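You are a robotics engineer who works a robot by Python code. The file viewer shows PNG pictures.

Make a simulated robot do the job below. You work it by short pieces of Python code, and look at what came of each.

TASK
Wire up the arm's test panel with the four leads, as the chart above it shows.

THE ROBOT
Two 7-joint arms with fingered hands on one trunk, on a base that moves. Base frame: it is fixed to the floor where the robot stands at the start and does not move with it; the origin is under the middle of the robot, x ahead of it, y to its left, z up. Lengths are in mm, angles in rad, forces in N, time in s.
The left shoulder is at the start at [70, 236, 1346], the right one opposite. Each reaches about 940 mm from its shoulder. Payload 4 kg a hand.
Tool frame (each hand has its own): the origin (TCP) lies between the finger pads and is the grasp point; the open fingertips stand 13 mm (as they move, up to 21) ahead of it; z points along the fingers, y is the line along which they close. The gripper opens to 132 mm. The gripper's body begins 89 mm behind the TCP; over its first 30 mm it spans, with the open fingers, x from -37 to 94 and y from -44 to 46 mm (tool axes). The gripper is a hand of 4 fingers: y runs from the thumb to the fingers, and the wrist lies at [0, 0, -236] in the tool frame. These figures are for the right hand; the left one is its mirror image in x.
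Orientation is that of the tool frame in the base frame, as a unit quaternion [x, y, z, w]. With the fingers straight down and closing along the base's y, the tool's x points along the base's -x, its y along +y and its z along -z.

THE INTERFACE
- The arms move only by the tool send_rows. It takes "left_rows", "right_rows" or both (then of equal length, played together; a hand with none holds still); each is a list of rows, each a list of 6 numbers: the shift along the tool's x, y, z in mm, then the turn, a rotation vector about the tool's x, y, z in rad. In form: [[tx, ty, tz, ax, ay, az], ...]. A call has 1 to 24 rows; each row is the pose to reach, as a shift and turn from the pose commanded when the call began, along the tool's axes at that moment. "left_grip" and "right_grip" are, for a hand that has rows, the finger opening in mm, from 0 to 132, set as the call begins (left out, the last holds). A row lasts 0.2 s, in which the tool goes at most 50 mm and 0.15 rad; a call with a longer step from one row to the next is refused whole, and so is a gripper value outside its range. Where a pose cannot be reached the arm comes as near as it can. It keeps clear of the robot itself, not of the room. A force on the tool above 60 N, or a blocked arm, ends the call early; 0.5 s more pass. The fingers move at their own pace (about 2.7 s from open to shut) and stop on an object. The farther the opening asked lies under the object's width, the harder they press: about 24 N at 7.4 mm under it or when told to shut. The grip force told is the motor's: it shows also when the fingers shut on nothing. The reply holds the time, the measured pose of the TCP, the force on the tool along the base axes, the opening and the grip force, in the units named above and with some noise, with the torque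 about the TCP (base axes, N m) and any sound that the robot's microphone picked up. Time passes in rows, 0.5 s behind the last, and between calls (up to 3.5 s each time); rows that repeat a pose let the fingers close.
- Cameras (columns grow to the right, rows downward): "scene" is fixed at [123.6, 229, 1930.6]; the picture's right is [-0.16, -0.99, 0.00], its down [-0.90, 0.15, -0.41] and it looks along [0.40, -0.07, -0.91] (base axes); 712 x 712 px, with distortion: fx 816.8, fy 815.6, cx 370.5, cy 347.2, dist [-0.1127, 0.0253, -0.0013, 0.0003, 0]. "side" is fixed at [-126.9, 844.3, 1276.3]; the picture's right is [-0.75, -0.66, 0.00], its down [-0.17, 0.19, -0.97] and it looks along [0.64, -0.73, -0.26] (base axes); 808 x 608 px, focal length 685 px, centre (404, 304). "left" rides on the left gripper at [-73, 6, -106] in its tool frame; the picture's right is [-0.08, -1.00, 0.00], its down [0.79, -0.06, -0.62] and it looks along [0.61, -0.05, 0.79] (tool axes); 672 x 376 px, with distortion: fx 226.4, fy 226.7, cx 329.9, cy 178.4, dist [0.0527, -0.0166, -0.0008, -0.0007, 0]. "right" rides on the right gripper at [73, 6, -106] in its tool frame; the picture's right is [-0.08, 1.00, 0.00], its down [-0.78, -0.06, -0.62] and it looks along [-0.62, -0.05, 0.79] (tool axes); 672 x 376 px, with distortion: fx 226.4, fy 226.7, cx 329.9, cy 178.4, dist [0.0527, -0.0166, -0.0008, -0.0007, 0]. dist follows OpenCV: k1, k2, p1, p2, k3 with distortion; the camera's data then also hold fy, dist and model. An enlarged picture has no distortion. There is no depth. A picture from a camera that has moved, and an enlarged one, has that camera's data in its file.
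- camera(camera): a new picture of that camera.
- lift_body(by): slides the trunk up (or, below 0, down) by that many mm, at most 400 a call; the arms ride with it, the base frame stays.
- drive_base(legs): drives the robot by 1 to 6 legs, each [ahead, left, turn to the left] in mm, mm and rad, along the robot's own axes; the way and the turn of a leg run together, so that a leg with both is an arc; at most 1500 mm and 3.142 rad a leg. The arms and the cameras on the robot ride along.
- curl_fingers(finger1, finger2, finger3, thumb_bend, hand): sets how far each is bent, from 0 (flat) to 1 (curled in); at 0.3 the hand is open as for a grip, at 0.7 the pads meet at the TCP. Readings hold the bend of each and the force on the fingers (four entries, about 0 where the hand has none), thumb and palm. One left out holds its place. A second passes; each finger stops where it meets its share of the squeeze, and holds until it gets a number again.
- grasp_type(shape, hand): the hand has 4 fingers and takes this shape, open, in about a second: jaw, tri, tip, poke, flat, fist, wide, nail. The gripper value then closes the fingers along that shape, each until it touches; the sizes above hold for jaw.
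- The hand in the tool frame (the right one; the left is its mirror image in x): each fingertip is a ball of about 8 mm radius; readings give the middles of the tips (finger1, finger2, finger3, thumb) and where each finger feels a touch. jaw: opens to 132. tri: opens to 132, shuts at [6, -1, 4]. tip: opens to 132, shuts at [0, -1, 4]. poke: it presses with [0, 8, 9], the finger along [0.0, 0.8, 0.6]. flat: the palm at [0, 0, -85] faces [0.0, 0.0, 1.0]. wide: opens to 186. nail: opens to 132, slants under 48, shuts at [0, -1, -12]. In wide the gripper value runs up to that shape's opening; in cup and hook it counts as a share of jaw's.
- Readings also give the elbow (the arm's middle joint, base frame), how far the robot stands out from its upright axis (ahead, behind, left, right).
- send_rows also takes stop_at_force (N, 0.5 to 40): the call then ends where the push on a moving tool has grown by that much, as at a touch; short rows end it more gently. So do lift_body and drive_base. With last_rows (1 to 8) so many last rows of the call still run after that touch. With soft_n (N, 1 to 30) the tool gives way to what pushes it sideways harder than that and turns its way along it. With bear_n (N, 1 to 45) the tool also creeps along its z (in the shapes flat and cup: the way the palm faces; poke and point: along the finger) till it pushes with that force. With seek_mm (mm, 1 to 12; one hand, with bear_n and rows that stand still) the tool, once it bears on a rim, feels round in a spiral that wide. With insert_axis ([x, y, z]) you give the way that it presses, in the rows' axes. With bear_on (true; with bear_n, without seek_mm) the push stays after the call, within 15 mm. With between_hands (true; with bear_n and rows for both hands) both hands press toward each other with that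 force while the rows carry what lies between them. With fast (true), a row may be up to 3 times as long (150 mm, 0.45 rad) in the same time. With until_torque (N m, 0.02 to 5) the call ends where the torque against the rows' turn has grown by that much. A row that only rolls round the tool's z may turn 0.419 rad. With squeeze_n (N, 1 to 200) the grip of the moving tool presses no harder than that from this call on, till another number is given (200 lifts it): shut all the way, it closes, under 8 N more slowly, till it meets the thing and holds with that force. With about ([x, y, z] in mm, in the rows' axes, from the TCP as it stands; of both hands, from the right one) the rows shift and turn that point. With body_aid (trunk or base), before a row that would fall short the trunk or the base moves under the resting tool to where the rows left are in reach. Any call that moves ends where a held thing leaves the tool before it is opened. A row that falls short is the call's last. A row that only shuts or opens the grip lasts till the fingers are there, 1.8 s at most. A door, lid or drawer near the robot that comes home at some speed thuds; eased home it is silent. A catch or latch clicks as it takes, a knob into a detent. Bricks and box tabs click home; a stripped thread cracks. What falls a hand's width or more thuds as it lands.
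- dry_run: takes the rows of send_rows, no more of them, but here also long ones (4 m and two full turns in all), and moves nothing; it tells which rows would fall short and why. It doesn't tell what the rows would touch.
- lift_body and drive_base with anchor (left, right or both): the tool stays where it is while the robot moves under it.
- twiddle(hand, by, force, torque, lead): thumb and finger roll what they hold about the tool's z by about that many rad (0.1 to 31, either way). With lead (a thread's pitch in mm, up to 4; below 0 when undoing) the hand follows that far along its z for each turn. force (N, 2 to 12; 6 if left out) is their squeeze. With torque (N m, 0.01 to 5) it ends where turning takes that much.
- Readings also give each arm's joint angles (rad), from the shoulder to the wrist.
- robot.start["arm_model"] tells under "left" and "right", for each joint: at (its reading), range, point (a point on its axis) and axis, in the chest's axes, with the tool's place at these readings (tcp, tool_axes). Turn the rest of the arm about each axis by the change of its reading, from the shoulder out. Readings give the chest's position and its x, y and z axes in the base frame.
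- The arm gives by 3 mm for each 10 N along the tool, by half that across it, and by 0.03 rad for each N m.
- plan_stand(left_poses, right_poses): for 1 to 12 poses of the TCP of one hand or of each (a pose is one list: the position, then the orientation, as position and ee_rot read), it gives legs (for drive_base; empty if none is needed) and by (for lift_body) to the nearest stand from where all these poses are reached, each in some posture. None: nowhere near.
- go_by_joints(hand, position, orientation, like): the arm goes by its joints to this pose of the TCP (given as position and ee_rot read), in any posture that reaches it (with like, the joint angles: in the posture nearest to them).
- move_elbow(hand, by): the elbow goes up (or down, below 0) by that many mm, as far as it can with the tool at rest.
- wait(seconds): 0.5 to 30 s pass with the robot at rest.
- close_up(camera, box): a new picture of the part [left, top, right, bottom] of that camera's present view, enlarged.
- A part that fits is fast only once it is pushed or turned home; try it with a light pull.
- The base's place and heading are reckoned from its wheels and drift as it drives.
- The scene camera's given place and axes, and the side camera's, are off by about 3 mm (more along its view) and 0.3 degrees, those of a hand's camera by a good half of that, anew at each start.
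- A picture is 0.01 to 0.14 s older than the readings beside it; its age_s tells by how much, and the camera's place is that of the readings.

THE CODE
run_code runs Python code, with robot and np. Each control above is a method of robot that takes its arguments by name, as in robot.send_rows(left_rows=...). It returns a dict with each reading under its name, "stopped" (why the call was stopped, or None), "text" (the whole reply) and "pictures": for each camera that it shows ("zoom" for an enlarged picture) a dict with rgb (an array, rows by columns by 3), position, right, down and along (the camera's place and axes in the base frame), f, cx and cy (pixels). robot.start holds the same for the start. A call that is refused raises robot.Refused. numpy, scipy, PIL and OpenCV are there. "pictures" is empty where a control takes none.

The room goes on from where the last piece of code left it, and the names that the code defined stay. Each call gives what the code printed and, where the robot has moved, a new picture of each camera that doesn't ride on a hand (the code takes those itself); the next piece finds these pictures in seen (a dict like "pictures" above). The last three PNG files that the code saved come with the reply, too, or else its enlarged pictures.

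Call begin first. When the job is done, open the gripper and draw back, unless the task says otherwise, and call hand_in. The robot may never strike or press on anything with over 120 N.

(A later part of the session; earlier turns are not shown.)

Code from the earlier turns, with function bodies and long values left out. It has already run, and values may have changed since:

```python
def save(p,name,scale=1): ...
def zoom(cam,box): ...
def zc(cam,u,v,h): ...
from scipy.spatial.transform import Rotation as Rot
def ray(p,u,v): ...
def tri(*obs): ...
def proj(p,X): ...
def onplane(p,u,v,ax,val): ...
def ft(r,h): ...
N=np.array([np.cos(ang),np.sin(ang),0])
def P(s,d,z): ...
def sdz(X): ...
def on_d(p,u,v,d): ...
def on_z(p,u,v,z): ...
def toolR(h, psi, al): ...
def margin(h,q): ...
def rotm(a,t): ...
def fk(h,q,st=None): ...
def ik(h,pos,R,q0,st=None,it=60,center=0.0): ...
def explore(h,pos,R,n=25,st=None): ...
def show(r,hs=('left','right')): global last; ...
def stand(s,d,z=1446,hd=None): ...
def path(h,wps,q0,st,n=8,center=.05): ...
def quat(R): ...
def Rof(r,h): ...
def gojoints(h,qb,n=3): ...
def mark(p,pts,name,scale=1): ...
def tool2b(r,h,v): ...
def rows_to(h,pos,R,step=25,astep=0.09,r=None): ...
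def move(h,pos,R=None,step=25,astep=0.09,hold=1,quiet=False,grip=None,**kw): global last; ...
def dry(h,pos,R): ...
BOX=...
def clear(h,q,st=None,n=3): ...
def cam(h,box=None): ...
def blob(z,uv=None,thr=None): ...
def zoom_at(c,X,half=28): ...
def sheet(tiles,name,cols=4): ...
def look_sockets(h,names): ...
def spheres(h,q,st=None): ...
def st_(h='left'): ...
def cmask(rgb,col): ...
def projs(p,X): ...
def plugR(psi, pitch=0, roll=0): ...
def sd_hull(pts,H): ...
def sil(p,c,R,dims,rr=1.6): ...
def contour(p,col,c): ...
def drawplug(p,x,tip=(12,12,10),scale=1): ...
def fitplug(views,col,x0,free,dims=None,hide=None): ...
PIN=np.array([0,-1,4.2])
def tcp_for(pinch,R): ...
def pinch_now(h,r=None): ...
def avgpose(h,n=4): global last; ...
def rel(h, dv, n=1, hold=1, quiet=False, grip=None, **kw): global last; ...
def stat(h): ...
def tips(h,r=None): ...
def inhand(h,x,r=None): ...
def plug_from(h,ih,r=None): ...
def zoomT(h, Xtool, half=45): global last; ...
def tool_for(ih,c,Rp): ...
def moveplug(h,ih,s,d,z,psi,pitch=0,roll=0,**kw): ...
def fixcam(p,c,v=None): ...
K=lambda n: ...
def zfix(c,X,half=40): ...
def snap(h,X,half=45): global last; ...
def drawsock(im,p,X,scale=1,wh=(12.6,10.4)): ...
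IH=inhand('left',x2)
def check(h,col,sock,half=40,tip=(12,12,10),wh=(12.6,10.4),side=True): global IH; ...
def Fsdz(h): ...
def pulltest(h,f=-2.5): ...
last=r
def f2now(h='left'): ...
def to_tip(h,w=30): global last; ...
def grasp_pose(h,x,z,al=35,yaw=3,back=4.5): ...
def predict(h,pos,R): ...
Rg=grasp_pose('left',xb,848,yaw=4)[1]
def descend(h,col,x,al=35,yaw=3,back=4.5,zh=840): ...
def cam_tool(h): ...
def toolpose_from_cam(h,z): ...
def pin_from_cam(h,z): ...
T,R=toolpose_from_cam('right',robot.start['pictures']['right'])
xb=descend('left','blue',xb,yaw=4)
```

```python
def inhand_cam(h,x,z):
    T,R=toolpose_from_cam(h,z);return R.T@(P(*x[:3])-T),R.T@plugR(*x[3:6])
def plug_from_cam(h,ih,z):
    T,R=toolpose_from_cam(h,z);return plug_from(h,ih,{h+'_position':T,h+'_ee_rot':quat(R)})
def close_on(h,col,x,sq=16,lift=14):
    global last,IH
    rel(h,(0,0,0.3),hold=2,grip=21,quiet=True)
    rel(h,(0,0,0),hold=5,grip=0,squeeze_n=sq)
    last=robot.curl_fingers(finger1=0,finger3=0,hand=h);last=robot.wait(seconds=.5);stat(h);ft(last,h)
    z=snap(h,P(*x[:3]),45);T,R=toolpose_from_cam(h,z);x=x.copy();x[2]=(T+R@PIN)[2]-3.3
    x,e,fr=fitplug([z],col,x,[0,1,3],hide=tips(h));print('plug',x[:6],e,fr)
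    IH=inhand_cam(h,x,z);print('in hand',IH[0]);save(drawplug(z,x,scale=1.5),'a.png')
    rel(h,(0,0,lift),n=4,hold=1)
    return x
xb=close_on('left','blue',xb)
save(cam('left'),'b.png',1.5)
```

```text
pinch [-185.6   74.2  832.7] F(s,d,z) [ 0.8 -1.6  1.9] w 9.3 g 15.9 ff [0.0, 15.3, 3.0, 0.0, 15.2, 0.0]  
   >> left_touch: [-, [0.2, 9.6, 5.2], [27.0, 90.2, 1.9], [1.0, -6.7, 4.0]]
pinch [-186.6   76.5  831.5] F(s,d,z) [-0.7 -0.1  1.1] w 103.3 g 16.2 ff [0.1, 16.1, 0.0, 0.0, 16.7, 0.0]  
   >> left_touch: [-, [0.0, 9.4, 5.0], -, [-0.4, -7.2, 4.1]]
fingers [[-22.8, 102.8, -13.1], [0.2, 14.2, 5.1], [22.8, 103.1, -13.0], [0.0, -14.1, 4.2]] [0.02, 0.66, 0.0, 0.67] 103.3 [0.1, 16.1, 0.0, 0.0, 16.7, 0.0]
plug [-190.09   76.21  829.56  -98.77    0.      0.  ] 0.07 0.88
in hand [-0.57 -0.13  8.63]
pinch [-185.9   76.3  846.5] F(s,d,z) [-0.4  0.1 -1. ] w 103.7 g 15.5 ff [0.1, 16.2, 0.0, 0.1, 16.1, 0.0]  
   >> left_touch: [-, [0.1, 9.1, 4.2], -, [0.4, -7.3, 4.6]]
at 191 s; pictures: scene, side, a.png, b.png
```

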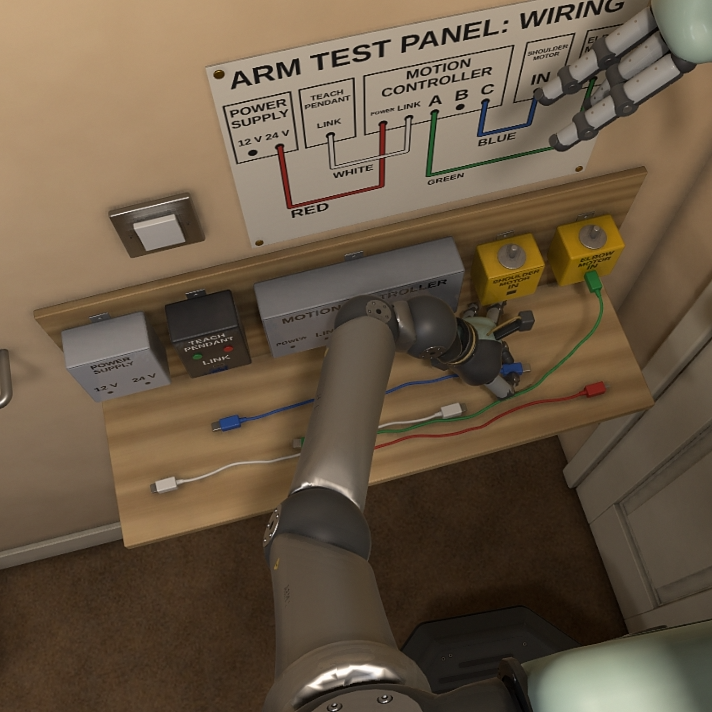

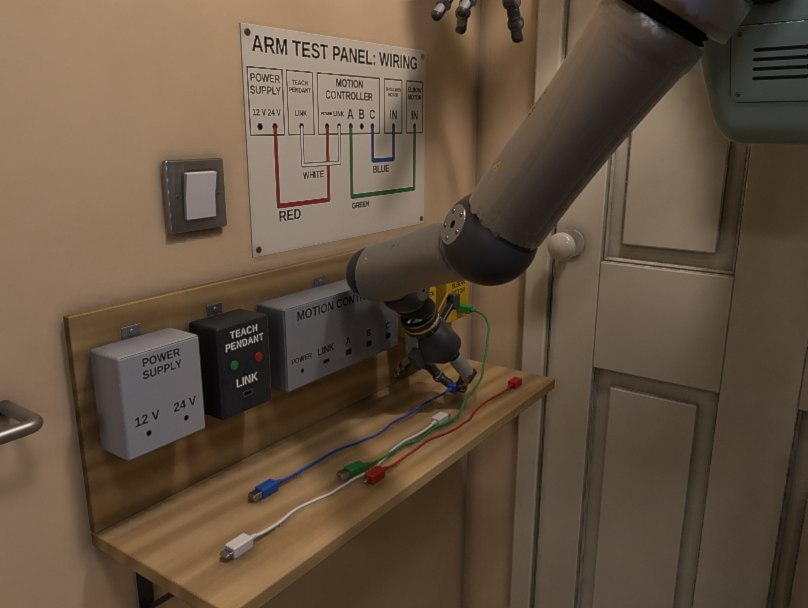

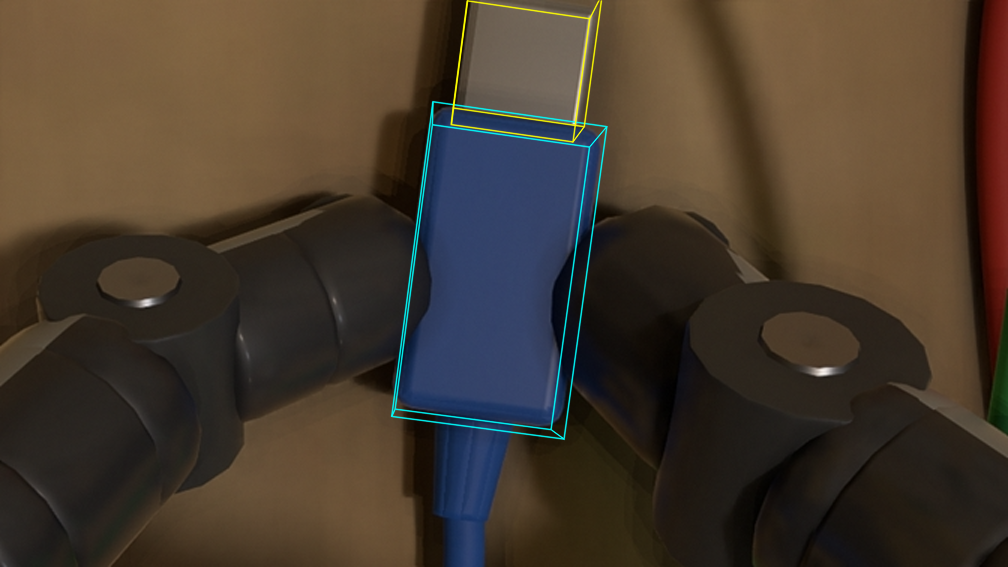

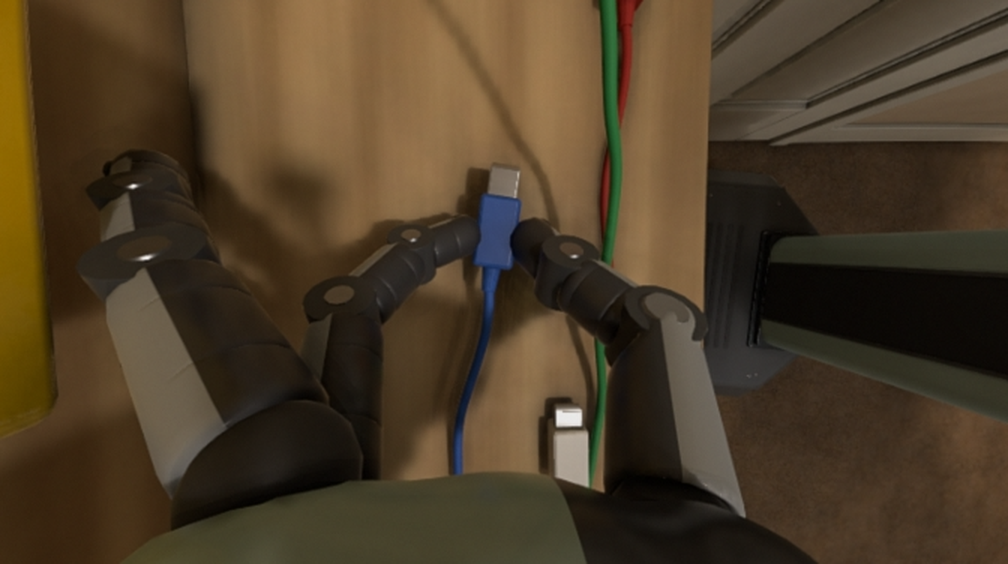

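```python
def checkpath(h,poses,n=5):
    q=np.array(last[h+'_joint angles']);T,A,_,_=fk(h,q);p0=np.array(last[h+'_position']);off=T-p0;R0=Rof(last,h);ok=True
    for pos,R in poses:
        w=Rot.from_matrix(R0.T@R).as_rotvec();best=(1e9,);em=0
        for k in range(1,n+1):
            q,e=ik(h,p0+(pos-p0)*k/n+off,R0@Rot.from_rotvec(w*k/n).as_matrix(),q);best=min(best,clear(h,q,n=1)[0]);em=max(em,e)
        print('  path',sdz(pos).round(),best,'ikerr',round(em,3),'margin',round(margin(h,q),2));ok&=best[0]>=3 and em<.01
        p0,R0=pos,R
    return ok
def carry(h,wps,force=False):
    if checkpath(h,[tool_for(IH,P(*w[:3]),plugR(*w[3:])) for w in wps]) or force:
        for w in wps:
            r=moveplug(h,IH,*w,step=12,astep=.05,hold=3 if w is wps[-1] else 0)
            if r['stopped']:break
carry('left',[(-178,88,848,-75),(-170,92,868,-40),(-175,85,920,-15),(-197.5,55,946,0),(-197.5,35,946,0)])
z,x2=check('left','blue',K('SH'),50)
```

```text
path [-173.   90.  855.] (10, 'spare', 'SH') ikerr 0.0 margin 0.57
  path [-167.   96.  875.] (21, 'spare', 'MC') ikerr 0.0 margin 0.57
  path [-174.   90.  927.] (28, 'spare', 'MC') ikerr 0.0 margin 0.56
  path [-198.   60.  953.] (47, 'spare', 'MC') ikerr 0.0 margin 0.42
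  path [-198.   40.  953.] (27, 'spare', 'MC') ikerr 0.0 margin 0.4
plug [-176.9   87.2  846.8  -74.9   -0.1   -0.3] q [0.265, 0.166, -0.501, 1.333, -0.843, -0.719, 1.782] [(20, 'spare', 'SH'), (63, 'palm', 'MC')] ff [0.0, 15.8, 0.0, 0.1, 15.9, 0.0]
plug [-171.1   93.3  869.   -39.9   -0.1    0.2] q [0.075, 0.169, -0.7, 1.616, -0.072, -0.958, 1.874] [(28, 'spare', 'MC'), (76, 'cam', 'SH')] ff [0.0, 15.7, 0.0, 0.1, 15.7, 0.0]
plug [-175.    84.4  919.6  -15.2    0.2   -0.1] q [0.278, 0.157, -1.098, 1.642, 0.663, -1.234, 1.946] [(50, 'spare', 'MC'), (77, 'cam', 'SH')] ff [0.0, 15.8, 0.1, 0.0, 15.8, 0.1]
plug [-197.    55.3  946.3    0.1    0.1    0.2] q [0.508, 0.017, -1.288, 1.429, 0.958, -1.421, 2.061] [(47, 'spare', 'MC'), (68, 'cam', 'SH')] ff [0.0, 15.7, 0.0, 0.0, 15.7, 0.0]
plug [-199.4   34.5  946.     0.     0.    -0.4] q [0.482, -0.012, -1.183, 1.386, 0.883, -1.367, 2.039] [(27, 'spare', 'MC'), (54, 'cam', 'SH')] ff [0.1, 15.7, 0.0, 0.0, 15.7, 0.2]
pred [-199.43   34.51  945.86    0.02    0.01   -0.37] 
fit  [-198.77   34.85  945.86    0.64    0.01   -0.37] 0.09 0.83
at 202 s; pictures: scene, side, a.png, c.png, b.png
```

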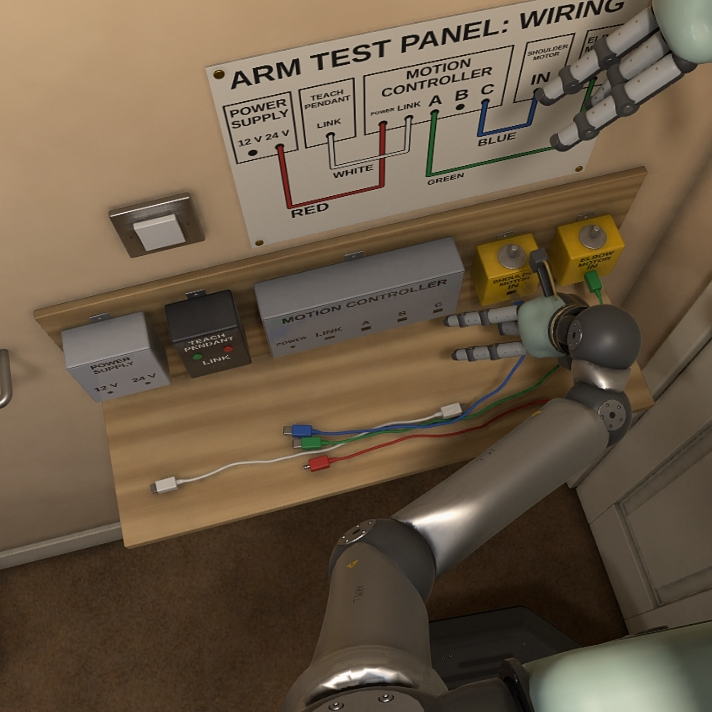

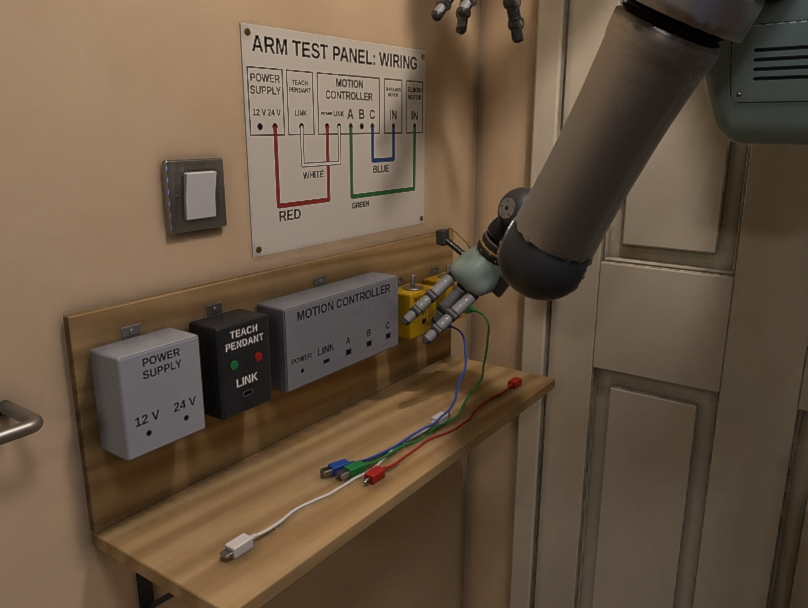

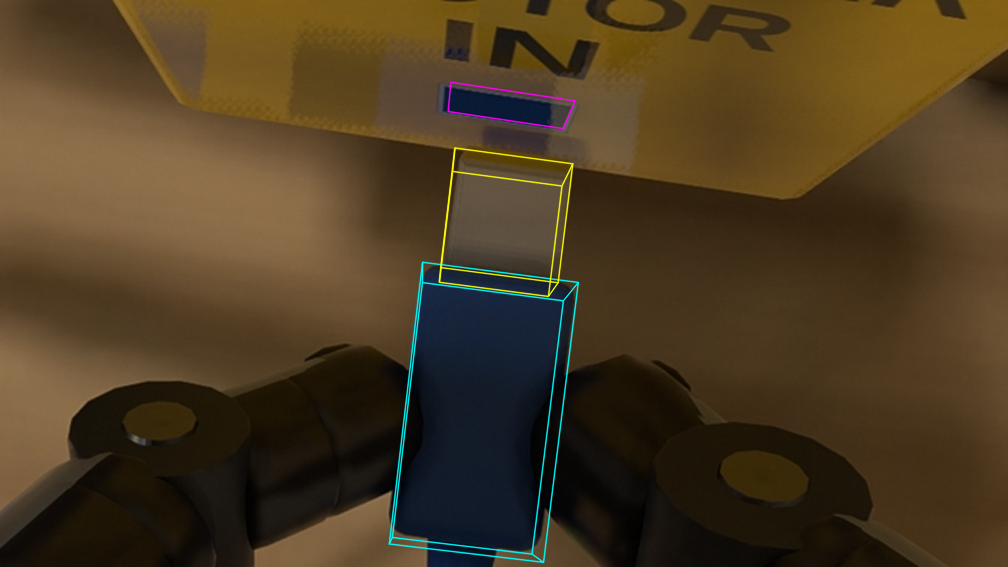

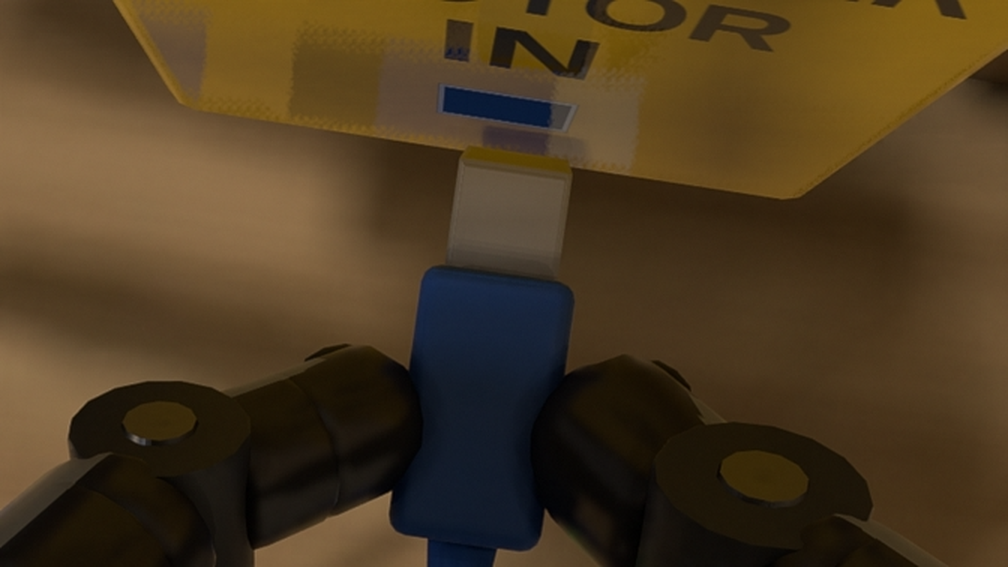

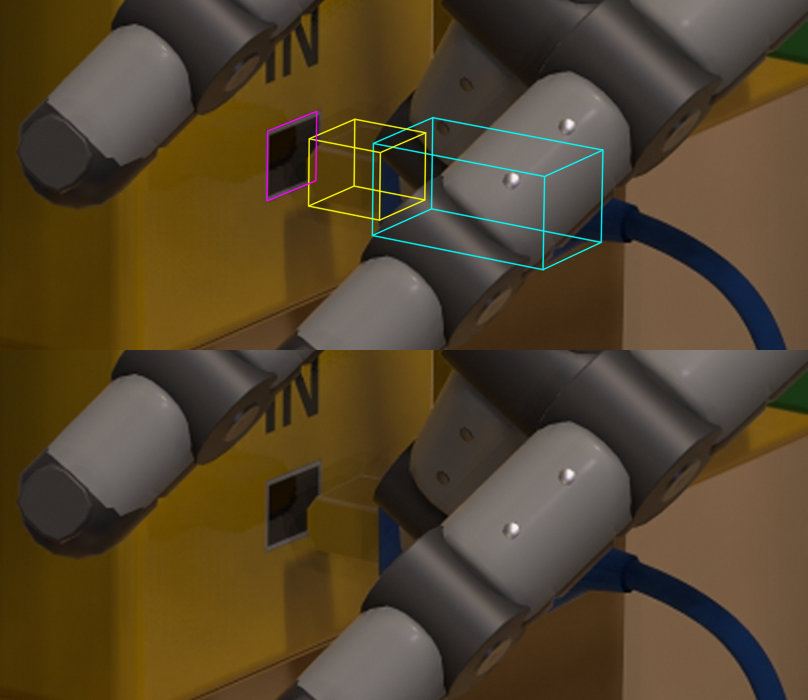

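```python
def heard(): return [l for l in last['text'].split('\n') if l.startswith('heard')]
def brief(h):
    print('  plug',plug_from(h,IH)[:3].round(1),'F',Fsdz(h).round(1),'ff',last[h+'_finger forces'][:5],heard(),'STOP' if last['stopped'] else '')
def push_in(h,dist=18,fmax=17):
    rel(h,(0,-dist,0),n=int(dist),hold=0,stop_at_force=7,quiet=True);brief(h)
def push_home(h,fmax=16.5,n=14):
    snapd=False
    for i in range(n):
        rel(h,(0,-1,0),n=1,hold=2,quiet=True);brief(h);snapd|=bool(heard())
        F=Fsdz(h)
        if F[1]>fmax or last['stopped'] or np.hypot(F[0],F[2])>8 or (snapd and not heard() and F[1]>9):break
    return snapd
rel('left',(1.5,0,0.4),n=1,hold=1,quiet=True)
push_in('left',19)
if plug_from('left',IH)[1]<25: print(push_home('left'))
z,x2=check('left','blue',K('SH'),50)
```

```text
plug [-196.5   21.4  945.4] F [-1.6  3.1 -1. ] ff [0.0, 15.7, 0.1, 0.1, 17.1] [] STOP
  plug [-196.5   21.3  945.4] F [-0.6  2.8  0.4] ff [0.1, 15.8, 0.1, 0.0, 16.9] [] 
  plug [-196.7   21.2  945.4] F [1.1 5.7 1.3] ff [0.0, 16.3, 0.0, 0.0, 16.7] [] 
  plug [-198.    21.6  946.2] F [0.4 7.2 1.6] ff [0.1, 16.7, 0.1, 0.0, 16.5] [] 
  plug [-197.9   21.4  946.3] F [-0.3  7.8  0.2] ff [0.1, 16.5, 0.0, 0.1, 16.8] [] 
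  plug [-196.8   19.9  947.3] F [0.6 9.9 1. ] ff [0.0, 17.1, 0.1, 0.1, 16.8] [] 
  plug [-197.8   21.4  946. ] F [ 0.5 12.8  0.6] ff [0.1, 17.5, 0.0, 0.0, 16.9] [] 
  plug [-197.7   21.   945.7] F [ 0.6 13.3  2.3] ff [0.0, 17.6, 0.0, 0.0, 17.3] [] 
  plug [-197.2   18.8  947.2] F [ 1.4 14.4  1.3] ff [0.1, 17.9, 0.0, 0.0, 17.4] [] 
  plug [-197.2   17.5  945.7] F [0.7 9.6 1.6] ff [0.1, 17.8, 0.0, 0.0, 17.1] ['heard: snap'] 
  plug [-197.2   17.3  945.7] F [0.2 9.8 1.3] ff [0.1, 17.7, 0.1, 0.0, 17.0] [] 
True
pred [-197.19   17.1   945.83   -0.02   -0.34   -0.11] 
fit  [-197.72   16.22  945.83    1.04   -0.34   -0.11] 0.08 0.72
at 214 s; pictures: scene, side, a.png, c.png, b.png
```

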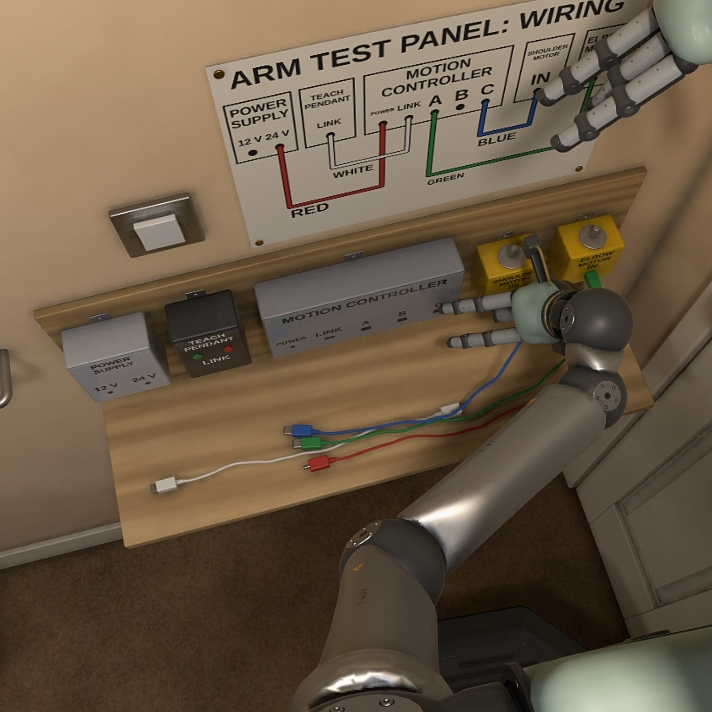

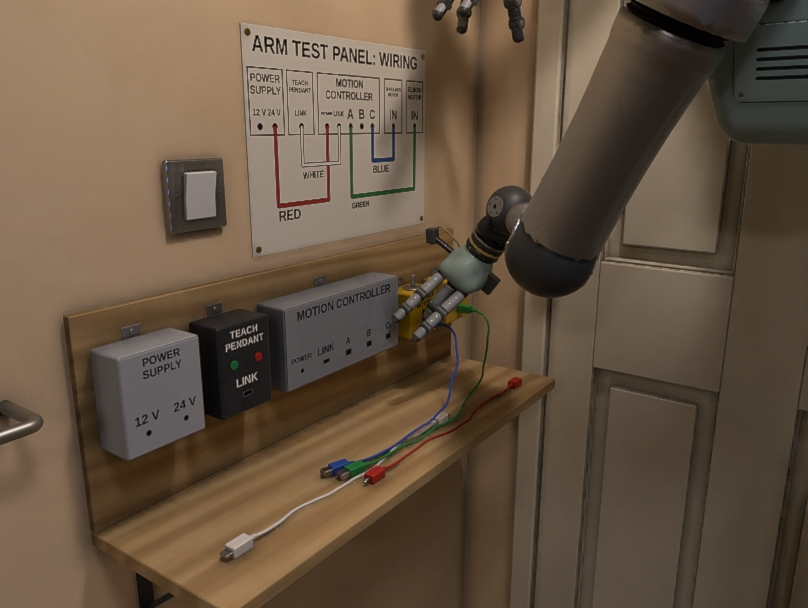

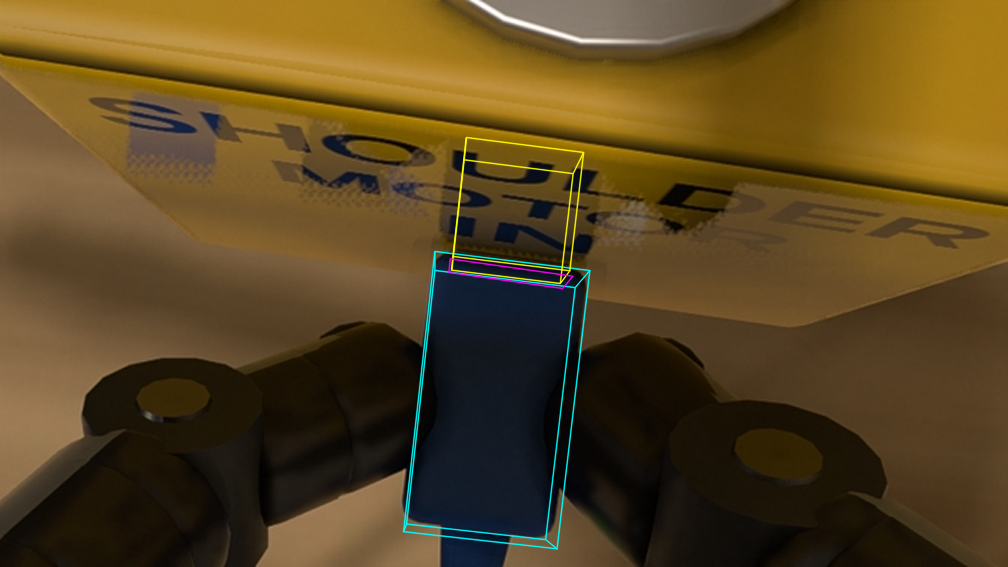

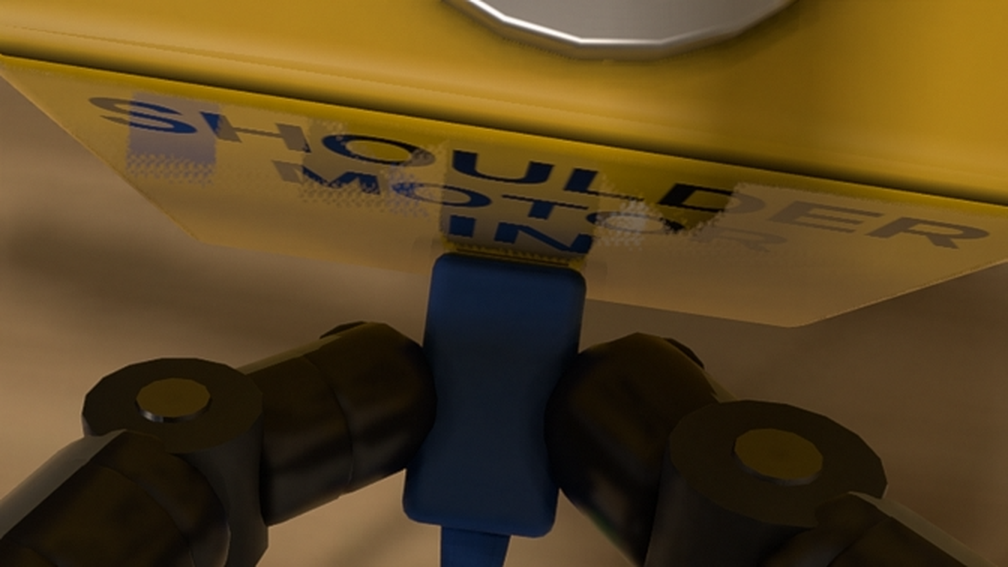

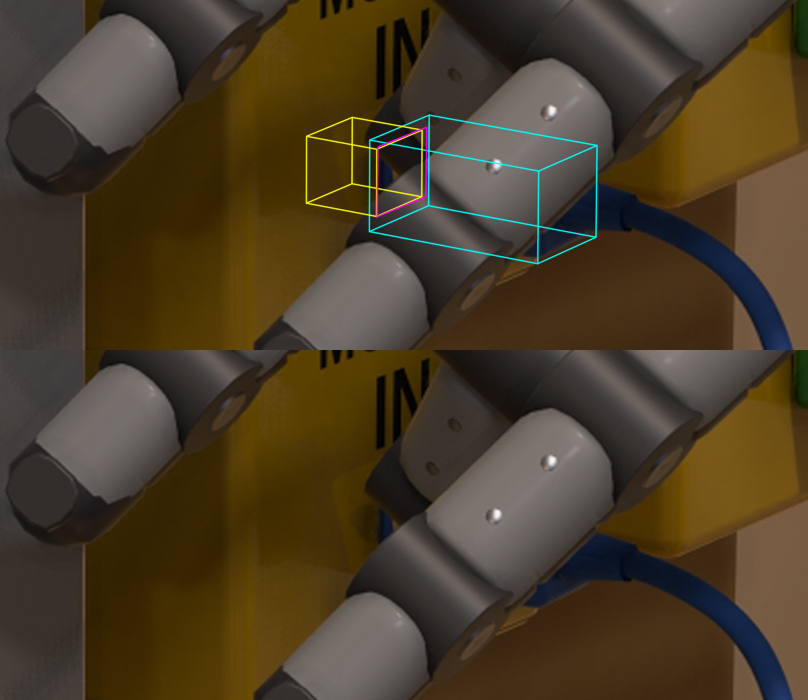

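```python
def finish(h,f=-2.2,bend=(.62,.61)):
    global last
    rel(h,(0,-1,0),n=1,hold=3,quiet=True);brief(h)
    for i in range(14):
        F=Fsdz(h)[1]
        if F<f:break
        rel(h,(0,2 if F>4 else .8,0),n=1,hold=3,quiet=True);brief(h)
    rel(h,(0,-2.2,0),n=1,hold=3,quiet=True);brief(h)
    last=robot.curl_fingers(finger2=bend[0],thumb_bend=bend[1],hand=h);stat(h)
    if max(last[h+'_finger forces'])>1: print('still touching');return
    rel(h,(0,14,30),n=5,hold=0);rel(h,(0,25,10),n=3,hold=2)
finish('left')
z=snap('left',K('SH')-20*N,60);save(z,'a.png',1.5)
move('left',P(-120,160,1020),toolR('left',0,40));st_()
save(zfix('scene',P(60,100,828),110),'b.png');save(zfix('side',P(100,100,828),50),'c.png')
```

```text
plug [-198.    15.5  945.9] F [ 1.6 10.5  0.4] ff [0.1, 18.0, 0.1, 0.0, 16.8] [] 
  plug [-197.9   15.7  945.9] F [-0.8  8.7  0.3] ff [0.0, 17.7, 0.0, 0.1, 17.1] [] 
  plug [-197.6   15.9  946.2] F [0.4 4.6 2. ] ff [0.1, 17.4, 0.0, 0.0, 16.9] [] 
  plug [-197.6   16.2  946.1] F [0.5 0.8 1.3] ff [0.0, 17.2, 0.0, 0.1, 16.2] [] 
  plug [-196.7   16.5  948.4] F [ 0.2 -1.6  1.2] ff [0.0, 16.5, 0.0, 0.1, 16.0] [] 
  plug [-196.5   16.8  948.4] F [-0.3 -4.4  0.8] ff [0.0, 15.8, 0.0, 0.0, 15.8] [] 
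  plug [-196.6   16.4  948. ] F [-0.6  1.3  3.4] ff [0.0, 16.2, 0.1, 0.0, 16.7] [] 
pinch [-197.9   19.1  949.2] F(s,d,z) [-0.7 -0.  -0.7] w 116.2 g 0.0 ff [0.0, 0.1, 0.0, 0.0, 0.0, 0.1]  
pinch [-198.2   33.4  977.6] F(s,d,z) [ 0.3 -0.5  0.4] w 116.2 g 0.1 ff [0.0, 0.0, 0.0, 0.0, 0.0, 0.0]  
pinch [-197.8   57.9  988.6] F(s,d,z) [ 0.5 -0.2  0.6] w 116.2 g 0.1 ff [0.0, 0.0, 0.0, 0.0, 0.0, 0.0]  
left sdz [-119.4  159.6 1020. ] q [1.07, 0.291, -2.112, 2.046, 1.136, -1.803, 2.613] elbow [ 180.  219. 1271.] F [-0.4, 0.1, -0.7] w 116.2 0.1
   err [ 0.6 -0.4  0. ] [0.  0.1 0.1]
   clear [(142, 'spare', 'MC'), (188, 'cam', 'MC'), (198, 'palm', 'MC'), (205, 'upper', 'switch')]
at 226 s; pictures: scene, side, a.png, b.png, c.png
```

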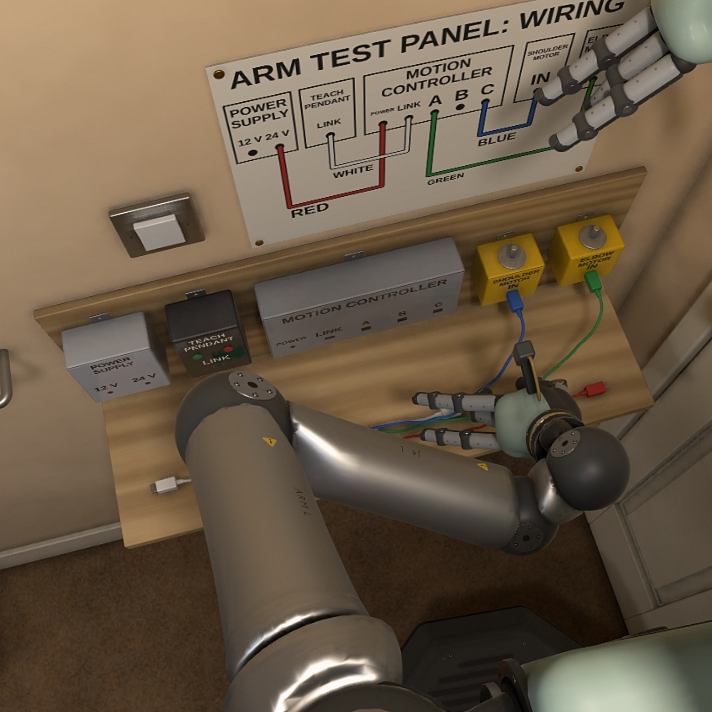

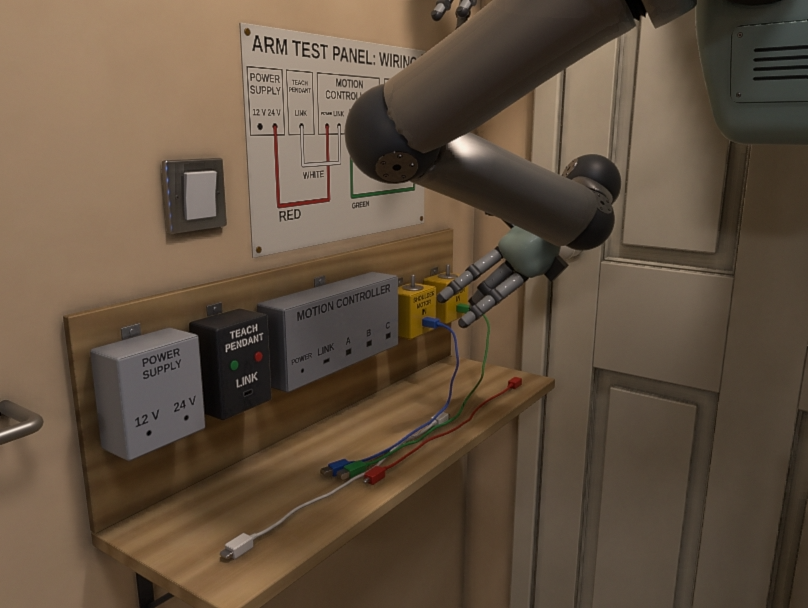

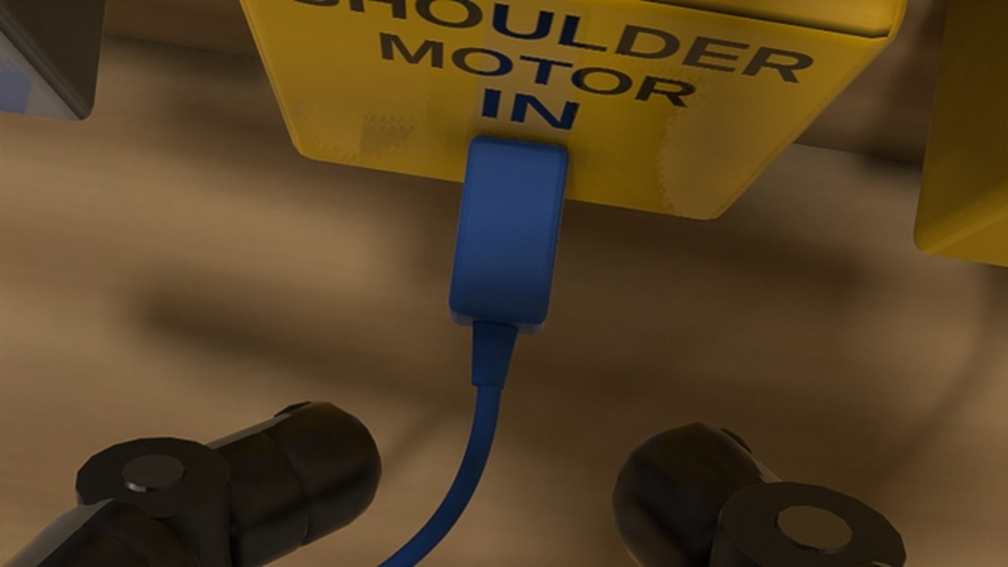

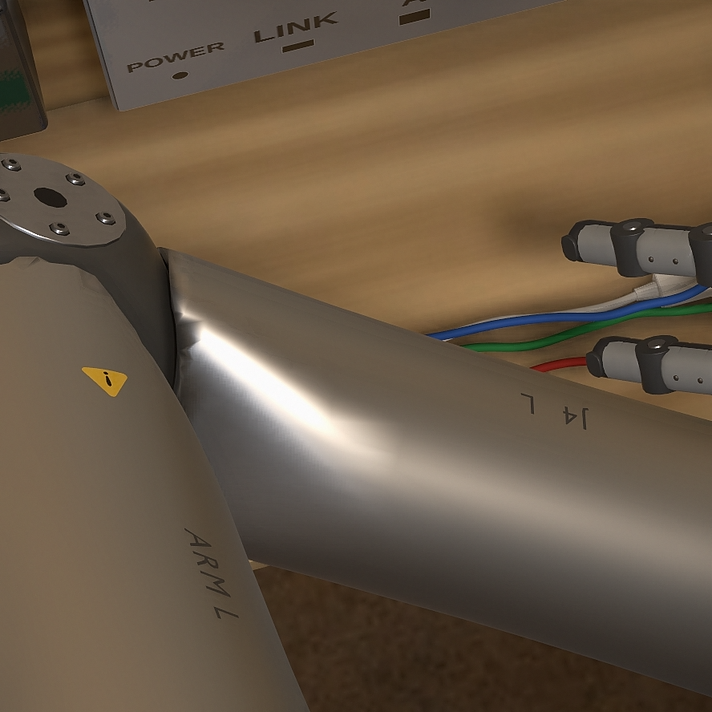

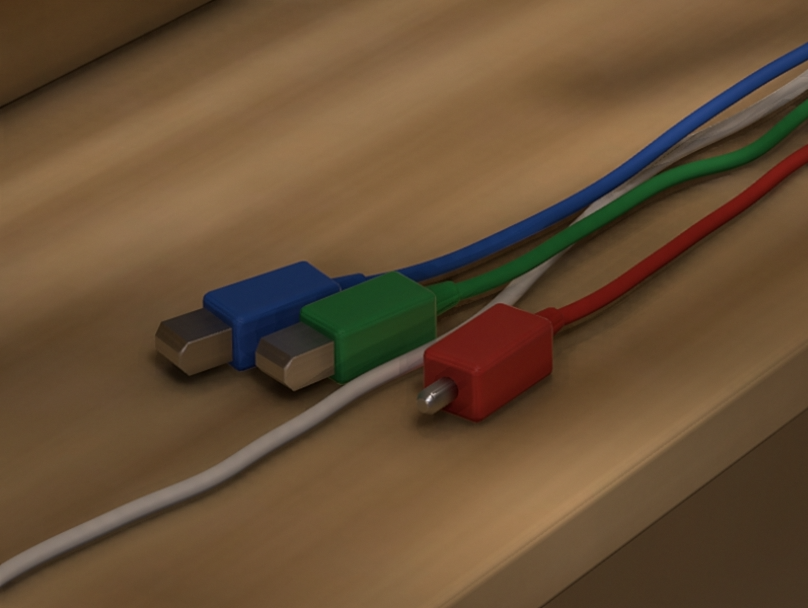

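```python
zs=zfix('side',P(100,100,828),50)
for col,x0 in[('blue',[130,82,828.3,90,0,0]),('green',[120,100,828.3,90,0,0]),('red',[110,132,828.3,90,0,0])]:
    print(col,fitplug([zs],col,x0,[0,1,3]))
BOX['leadsR']=([-330,0,820],[-150,115,958])
def jpath(h,qa,qb,n=12):
    best=(1e9,)
    for k in np.linspace(0,1,n): best=min(best,clear(h,qa+(qb-qa)*k,n=1)[0])
    return best
qa=np.array(last['left_joint angles'])
for m,q,e in explore('left',P(125,80,833),toolR('left',90,35),30)[:5]:
    res=path('left',[(125,80,833,90,35),(110,100,900,80,35),(-93,60,950,0,35),(-93,20,950,0,35)],q,None,center=0)
    print(round(m,2),q,e.round(),'minmargin',round(min(x[0] for x in res),2),res[-1][3])
for tgt in[(100,200,960,70,35),(150,180,960,80,35),(120,220,1000,60,30)]:
    qb,e=ik('left',P(*tgt[:3]),toolR('left',*tgt[3:]),[0.3,0.4,-0.7,1.6,-0.2,-1.7,-2.4],center=.03);print(tgt,qb,round(e,4),jpath('left',qa,qb))
```

```text
blue (array([121.22,  80.11, 828.3 ,  71.68,   0.  ,   0.  ,  28.3 ,  15.7 ,  13.6 ]), 1.12, 0.42)
green (array([109.83,  97.21, 828.3 ,  51.79,   0.  ,   0.  ,  28.3 ,  15.7 ,  13.6 ]), 2.46, 0.2)
red (array([109.79, 131.7 , 828.3 ,  91.1 ,   0.  ,   0.  ,  28.3 ,  15.7 ,  13.6 ]), 0.16, 0.8)
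0.28 [ 0.39  0.26 -0.71  1.18 -0.24 -1.73 -2.26] [ 190.  354. 1139.] minmargin 0.11 [ 0.68  0.4  -1.15  1.62 -0.74 -1.26 -2.75]
0.21 [ 0.48  0.11 -0.98  0.9   1.25 -1.67  2.76] [ 132.  335. 1145.] minmargin 0.0 [ 0.32  0.23 -0.91  1.65  0.52 -1.31  2.09]
0.15 [ 1.17  0.06 -2.26  0.86 -1.31 -0.18 -0.45] [ 100.  202. 1291.] minmargin 0.04 [ 1.6   0.03 -2.42  1.61 -0.79 -0.61 -1.44]
0.0 [ 0.48 -0.33  0.07  0.76  1.46 -0.65  2.06] [   8.  344. 1168.] minmargin 0.0 [ 0.08 -0.32 -0.4   1.58  0.99 -0.94  1.  ]
(100, 200, 960, 70, 35) [ 0.13  0.51 -0.82  2.02 -0.16 -2.01 -2.45] 0.0807 (44, 'spare', 'leadsR')
(150, 180, 960, 80, 35) [ 0.08  0.51 -0.63  1.97 -0.14 -2.01 -2.49] 0.0737 (27, 'spare', 'leadsR')
(120, 220, 1000, 60, 30) [-0.08  0.53 -0.57  2.27 -0.26 -2.01 -2.67] 0.0305 (90, 'spare', 'leadsR')
at 226 s; pictures: 390_zoom.png
```

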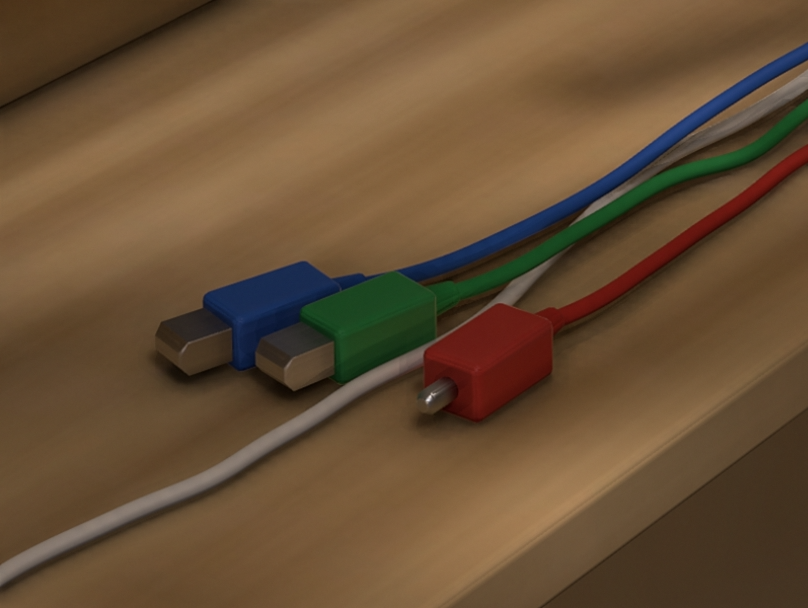

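```python
def dry_wps(h,wps):
    p0=np.array(last[h+'_position']);R0=Rof(last,h);rows=[]
    for w in wps:
        rows.append(list(map(float,np.r_[R0.T@(P(*w[:3])-p0),Rot.from_matrix(R0.T@toolR(h,*w[3:])).as_rotvec()])))
    return robot.dry_run(**{h+'_rows':rows})['text']
W=[(0,110,930,0,35),(60,110,880,45,35),(125,90,860,90,35),(125,80,835,90,35),(125,80,860,90,35),(60,100,880,45,35),(-93,60,950,0,35),(-93,20,950,0,35)]
print(dry_wps('left',W))
res=path('left',[(-120,160,1020,0,40)]+W,qa,None,center=0.02)
for k in range(8,len(res),9):print(res[k][3],round(res[k][0],2),round(res[k][1],3))
for tgt in[(60,130,930,45,35),(60,130,950,30,35),(0,130,960,20,35),(120,120,900,70,35),(0,150,980,20,30)]:
    qb,e=ik('left',P(*tgt[:3]),toolR('left',*tgt[3:]),[0.5,0.4,-0.9,1.6,-0.5,-1.5,-2.4],center=.03);print(tgt,qb,round(e,4),jpath('left',qa,qb))
```

```text
every row is in reach
left fingertips at the last pose, as now bent (base frame): [[577.0, 167.0, 975.0], [579.0, 85.0, 946.0], [541.0, 163.0, 948.0], [582.0, 39.0, 948.0]]
[ 0.09  0.53 -0.94  1.96  0.58 -1.25  2.14] 0.55 0.0
[ 0.5   0.46 -1.48  1.6   1.11 -1.66  2.69] 0.31 0.0
[ 0.53  0.26 -1.2   1.1   1.24 -1.89  2.89] 0.11 0.0
[ 0.48  0.13 -1.    0.92  1.24 -1.69  2.78] 0.22 0.0
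[ 0.54  0.22 -1.16  1.04  1.27 -1.86  2.82] 0.14 0.0
[ 0.49  0.44 -1.42  1.57  1.1  -1.64  2.65] 0.35 0.0
[ 0.34  0.32 -1.07  1.75  0.61 -1.36  2.16] 0.64 0.0
[ 0.32  0.24 -0.91  1.65  0.49 -1.31  2.12] 0.64 0.0
(60, 130, 930, 45, 35) [ 0.23  0.47 -0.81  1.87 -0.59 -1.79 -2.45] 0.0 (16, 'spare', 'leadsR')
(60, 130, 950, 30, 35) [ 0.19  0.55 -0.76  2.   -0.78 -1.68 -2.51] 0.0 (38, 'spare', 'leadsR')
(0, 130, 960, 20, 35) [ 0.27  0.48 -0.85  1.98 -0.84 -1.67 -2.55] 0.0 (56, 'spare', 'leadsR')
(120, 120, 900, 70, 35) [ 0.21  0.41 -0.67  1.68 -0.44 -1.84 -2.35] 0.0 (-3, 'spare', 'leadsR')
(0, 150, 980, 20, 30) [ 0.05  0.29 -0.52  2.07 -0.97 -1.77 -2.74] 0.0 (98, 'spare', 'leadsR')
at 226 s; pictures: scene, side
```

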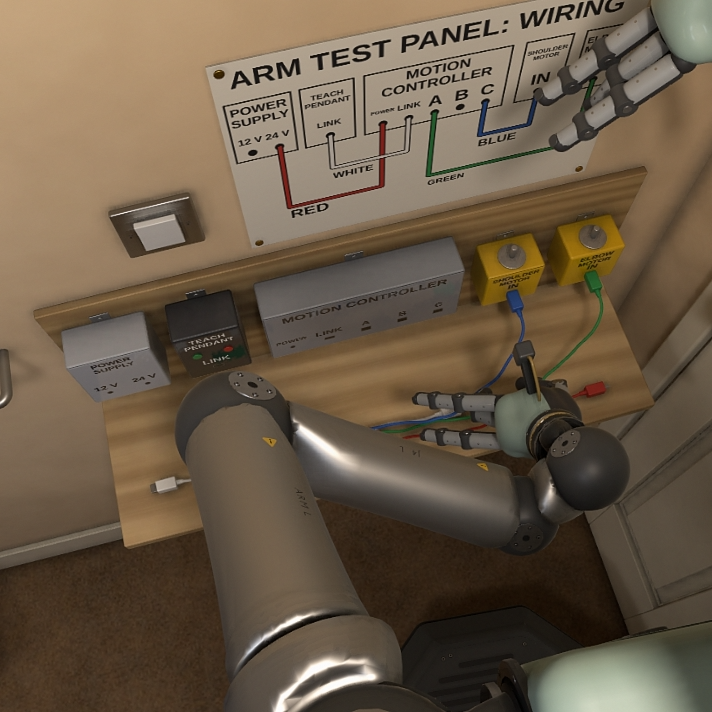

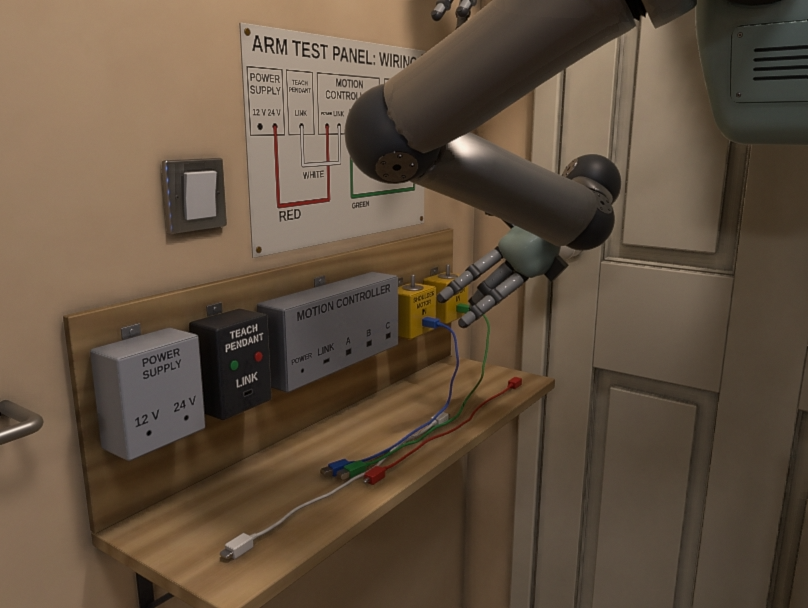

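```python
def goto(h,wps,force=False,step=18,astep=.07):
    poses=[(tcp_for(P(*w[:3]),toolR(h,*w[3:])),toolR(h,*w[3:])) for w in wps]
    if checkpath(h,poses) or force:
        for i,(pos,R) in enumerate(poses):
            r=move(h,pos,R,step=step,astep=astep,hold=2 if i==len(poses)-1 else 0,quiet=True)
            print('at',sdz(pinch_now(h)).round(1),np.degrees(Rot.from_matrix(Rof(r,h)@R.T).magnitude()).round(1),r[h+'_joint angles'],clear(h,r[h+'_joint angles'],n=2))
            if r['stopped']:break
goto('left',[(0,110,930,0,35),(70,110,880,45,35),(125,92,860,85,35)])
save(cam('left'),'b.png',1.5)
z=snap('left',P(115,100,828),70)
XX={}
for col,x0 in[('blue',[126,80,828.3,88,0,0]),('green',[116,98,828.3,88,0,0]),('red',[110,132,828.3,90,0,0])]:
    XX[col],e,fr=fitplug([z],col,x0,[0,1,3],hide=tips('left'));print(col,XX[col],e,fr)
save(z,'a.png',1.5)
```

```text
path [  1. 112. 933.] (93, 'spare', 'MC') ikerr 0.0 margin 0.54
  path [ 69. 112. 883.] (60, 'spare', 'shelf') ikerr 0.0 margin 0.0
  path [123.  93. 863.] (40, 'spare', 'shelf') ikerr 0.0 margin 0.0
at [  0.6 110.8 930. ] 0.3 [0.059, 0.504, -0.923, 1.981, 0.686, -1.248, 2.014] [(93, 'spare', 'MC'), (98, 'cam', 'MC')]
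at [ 68.5 110.1 881.1] 0.3 [0.56, 0.468, -1.578, 1.606, 1.288, -1.702, 2.592] [(61, 'spare', 'shelf'), (99, 'cam', 'MC')]
at [126.1  90.2 858.6] 0.3 [0.532, 0.312, -1.257, 1.197, 1.243, -1.897, 2.869] [(40, 'spare', 'shelf'), (52, 'palm', 'MC')]
blue [124.93  78.4  828.3   73.36   0.     0.    28.3   15.7   13.6 ] 0.11 0.82
green [117.01  99.1  828.3   77.35   0.     0.    28.3   15.7   13.6 ] 0.09 0.93
red [115.07 129.65 828.3   89.62   0.     0.    28.3   15.7   13.6 ] 0.4 0.51
at 234 s; pictures: scene, side, b.png, a.png
```

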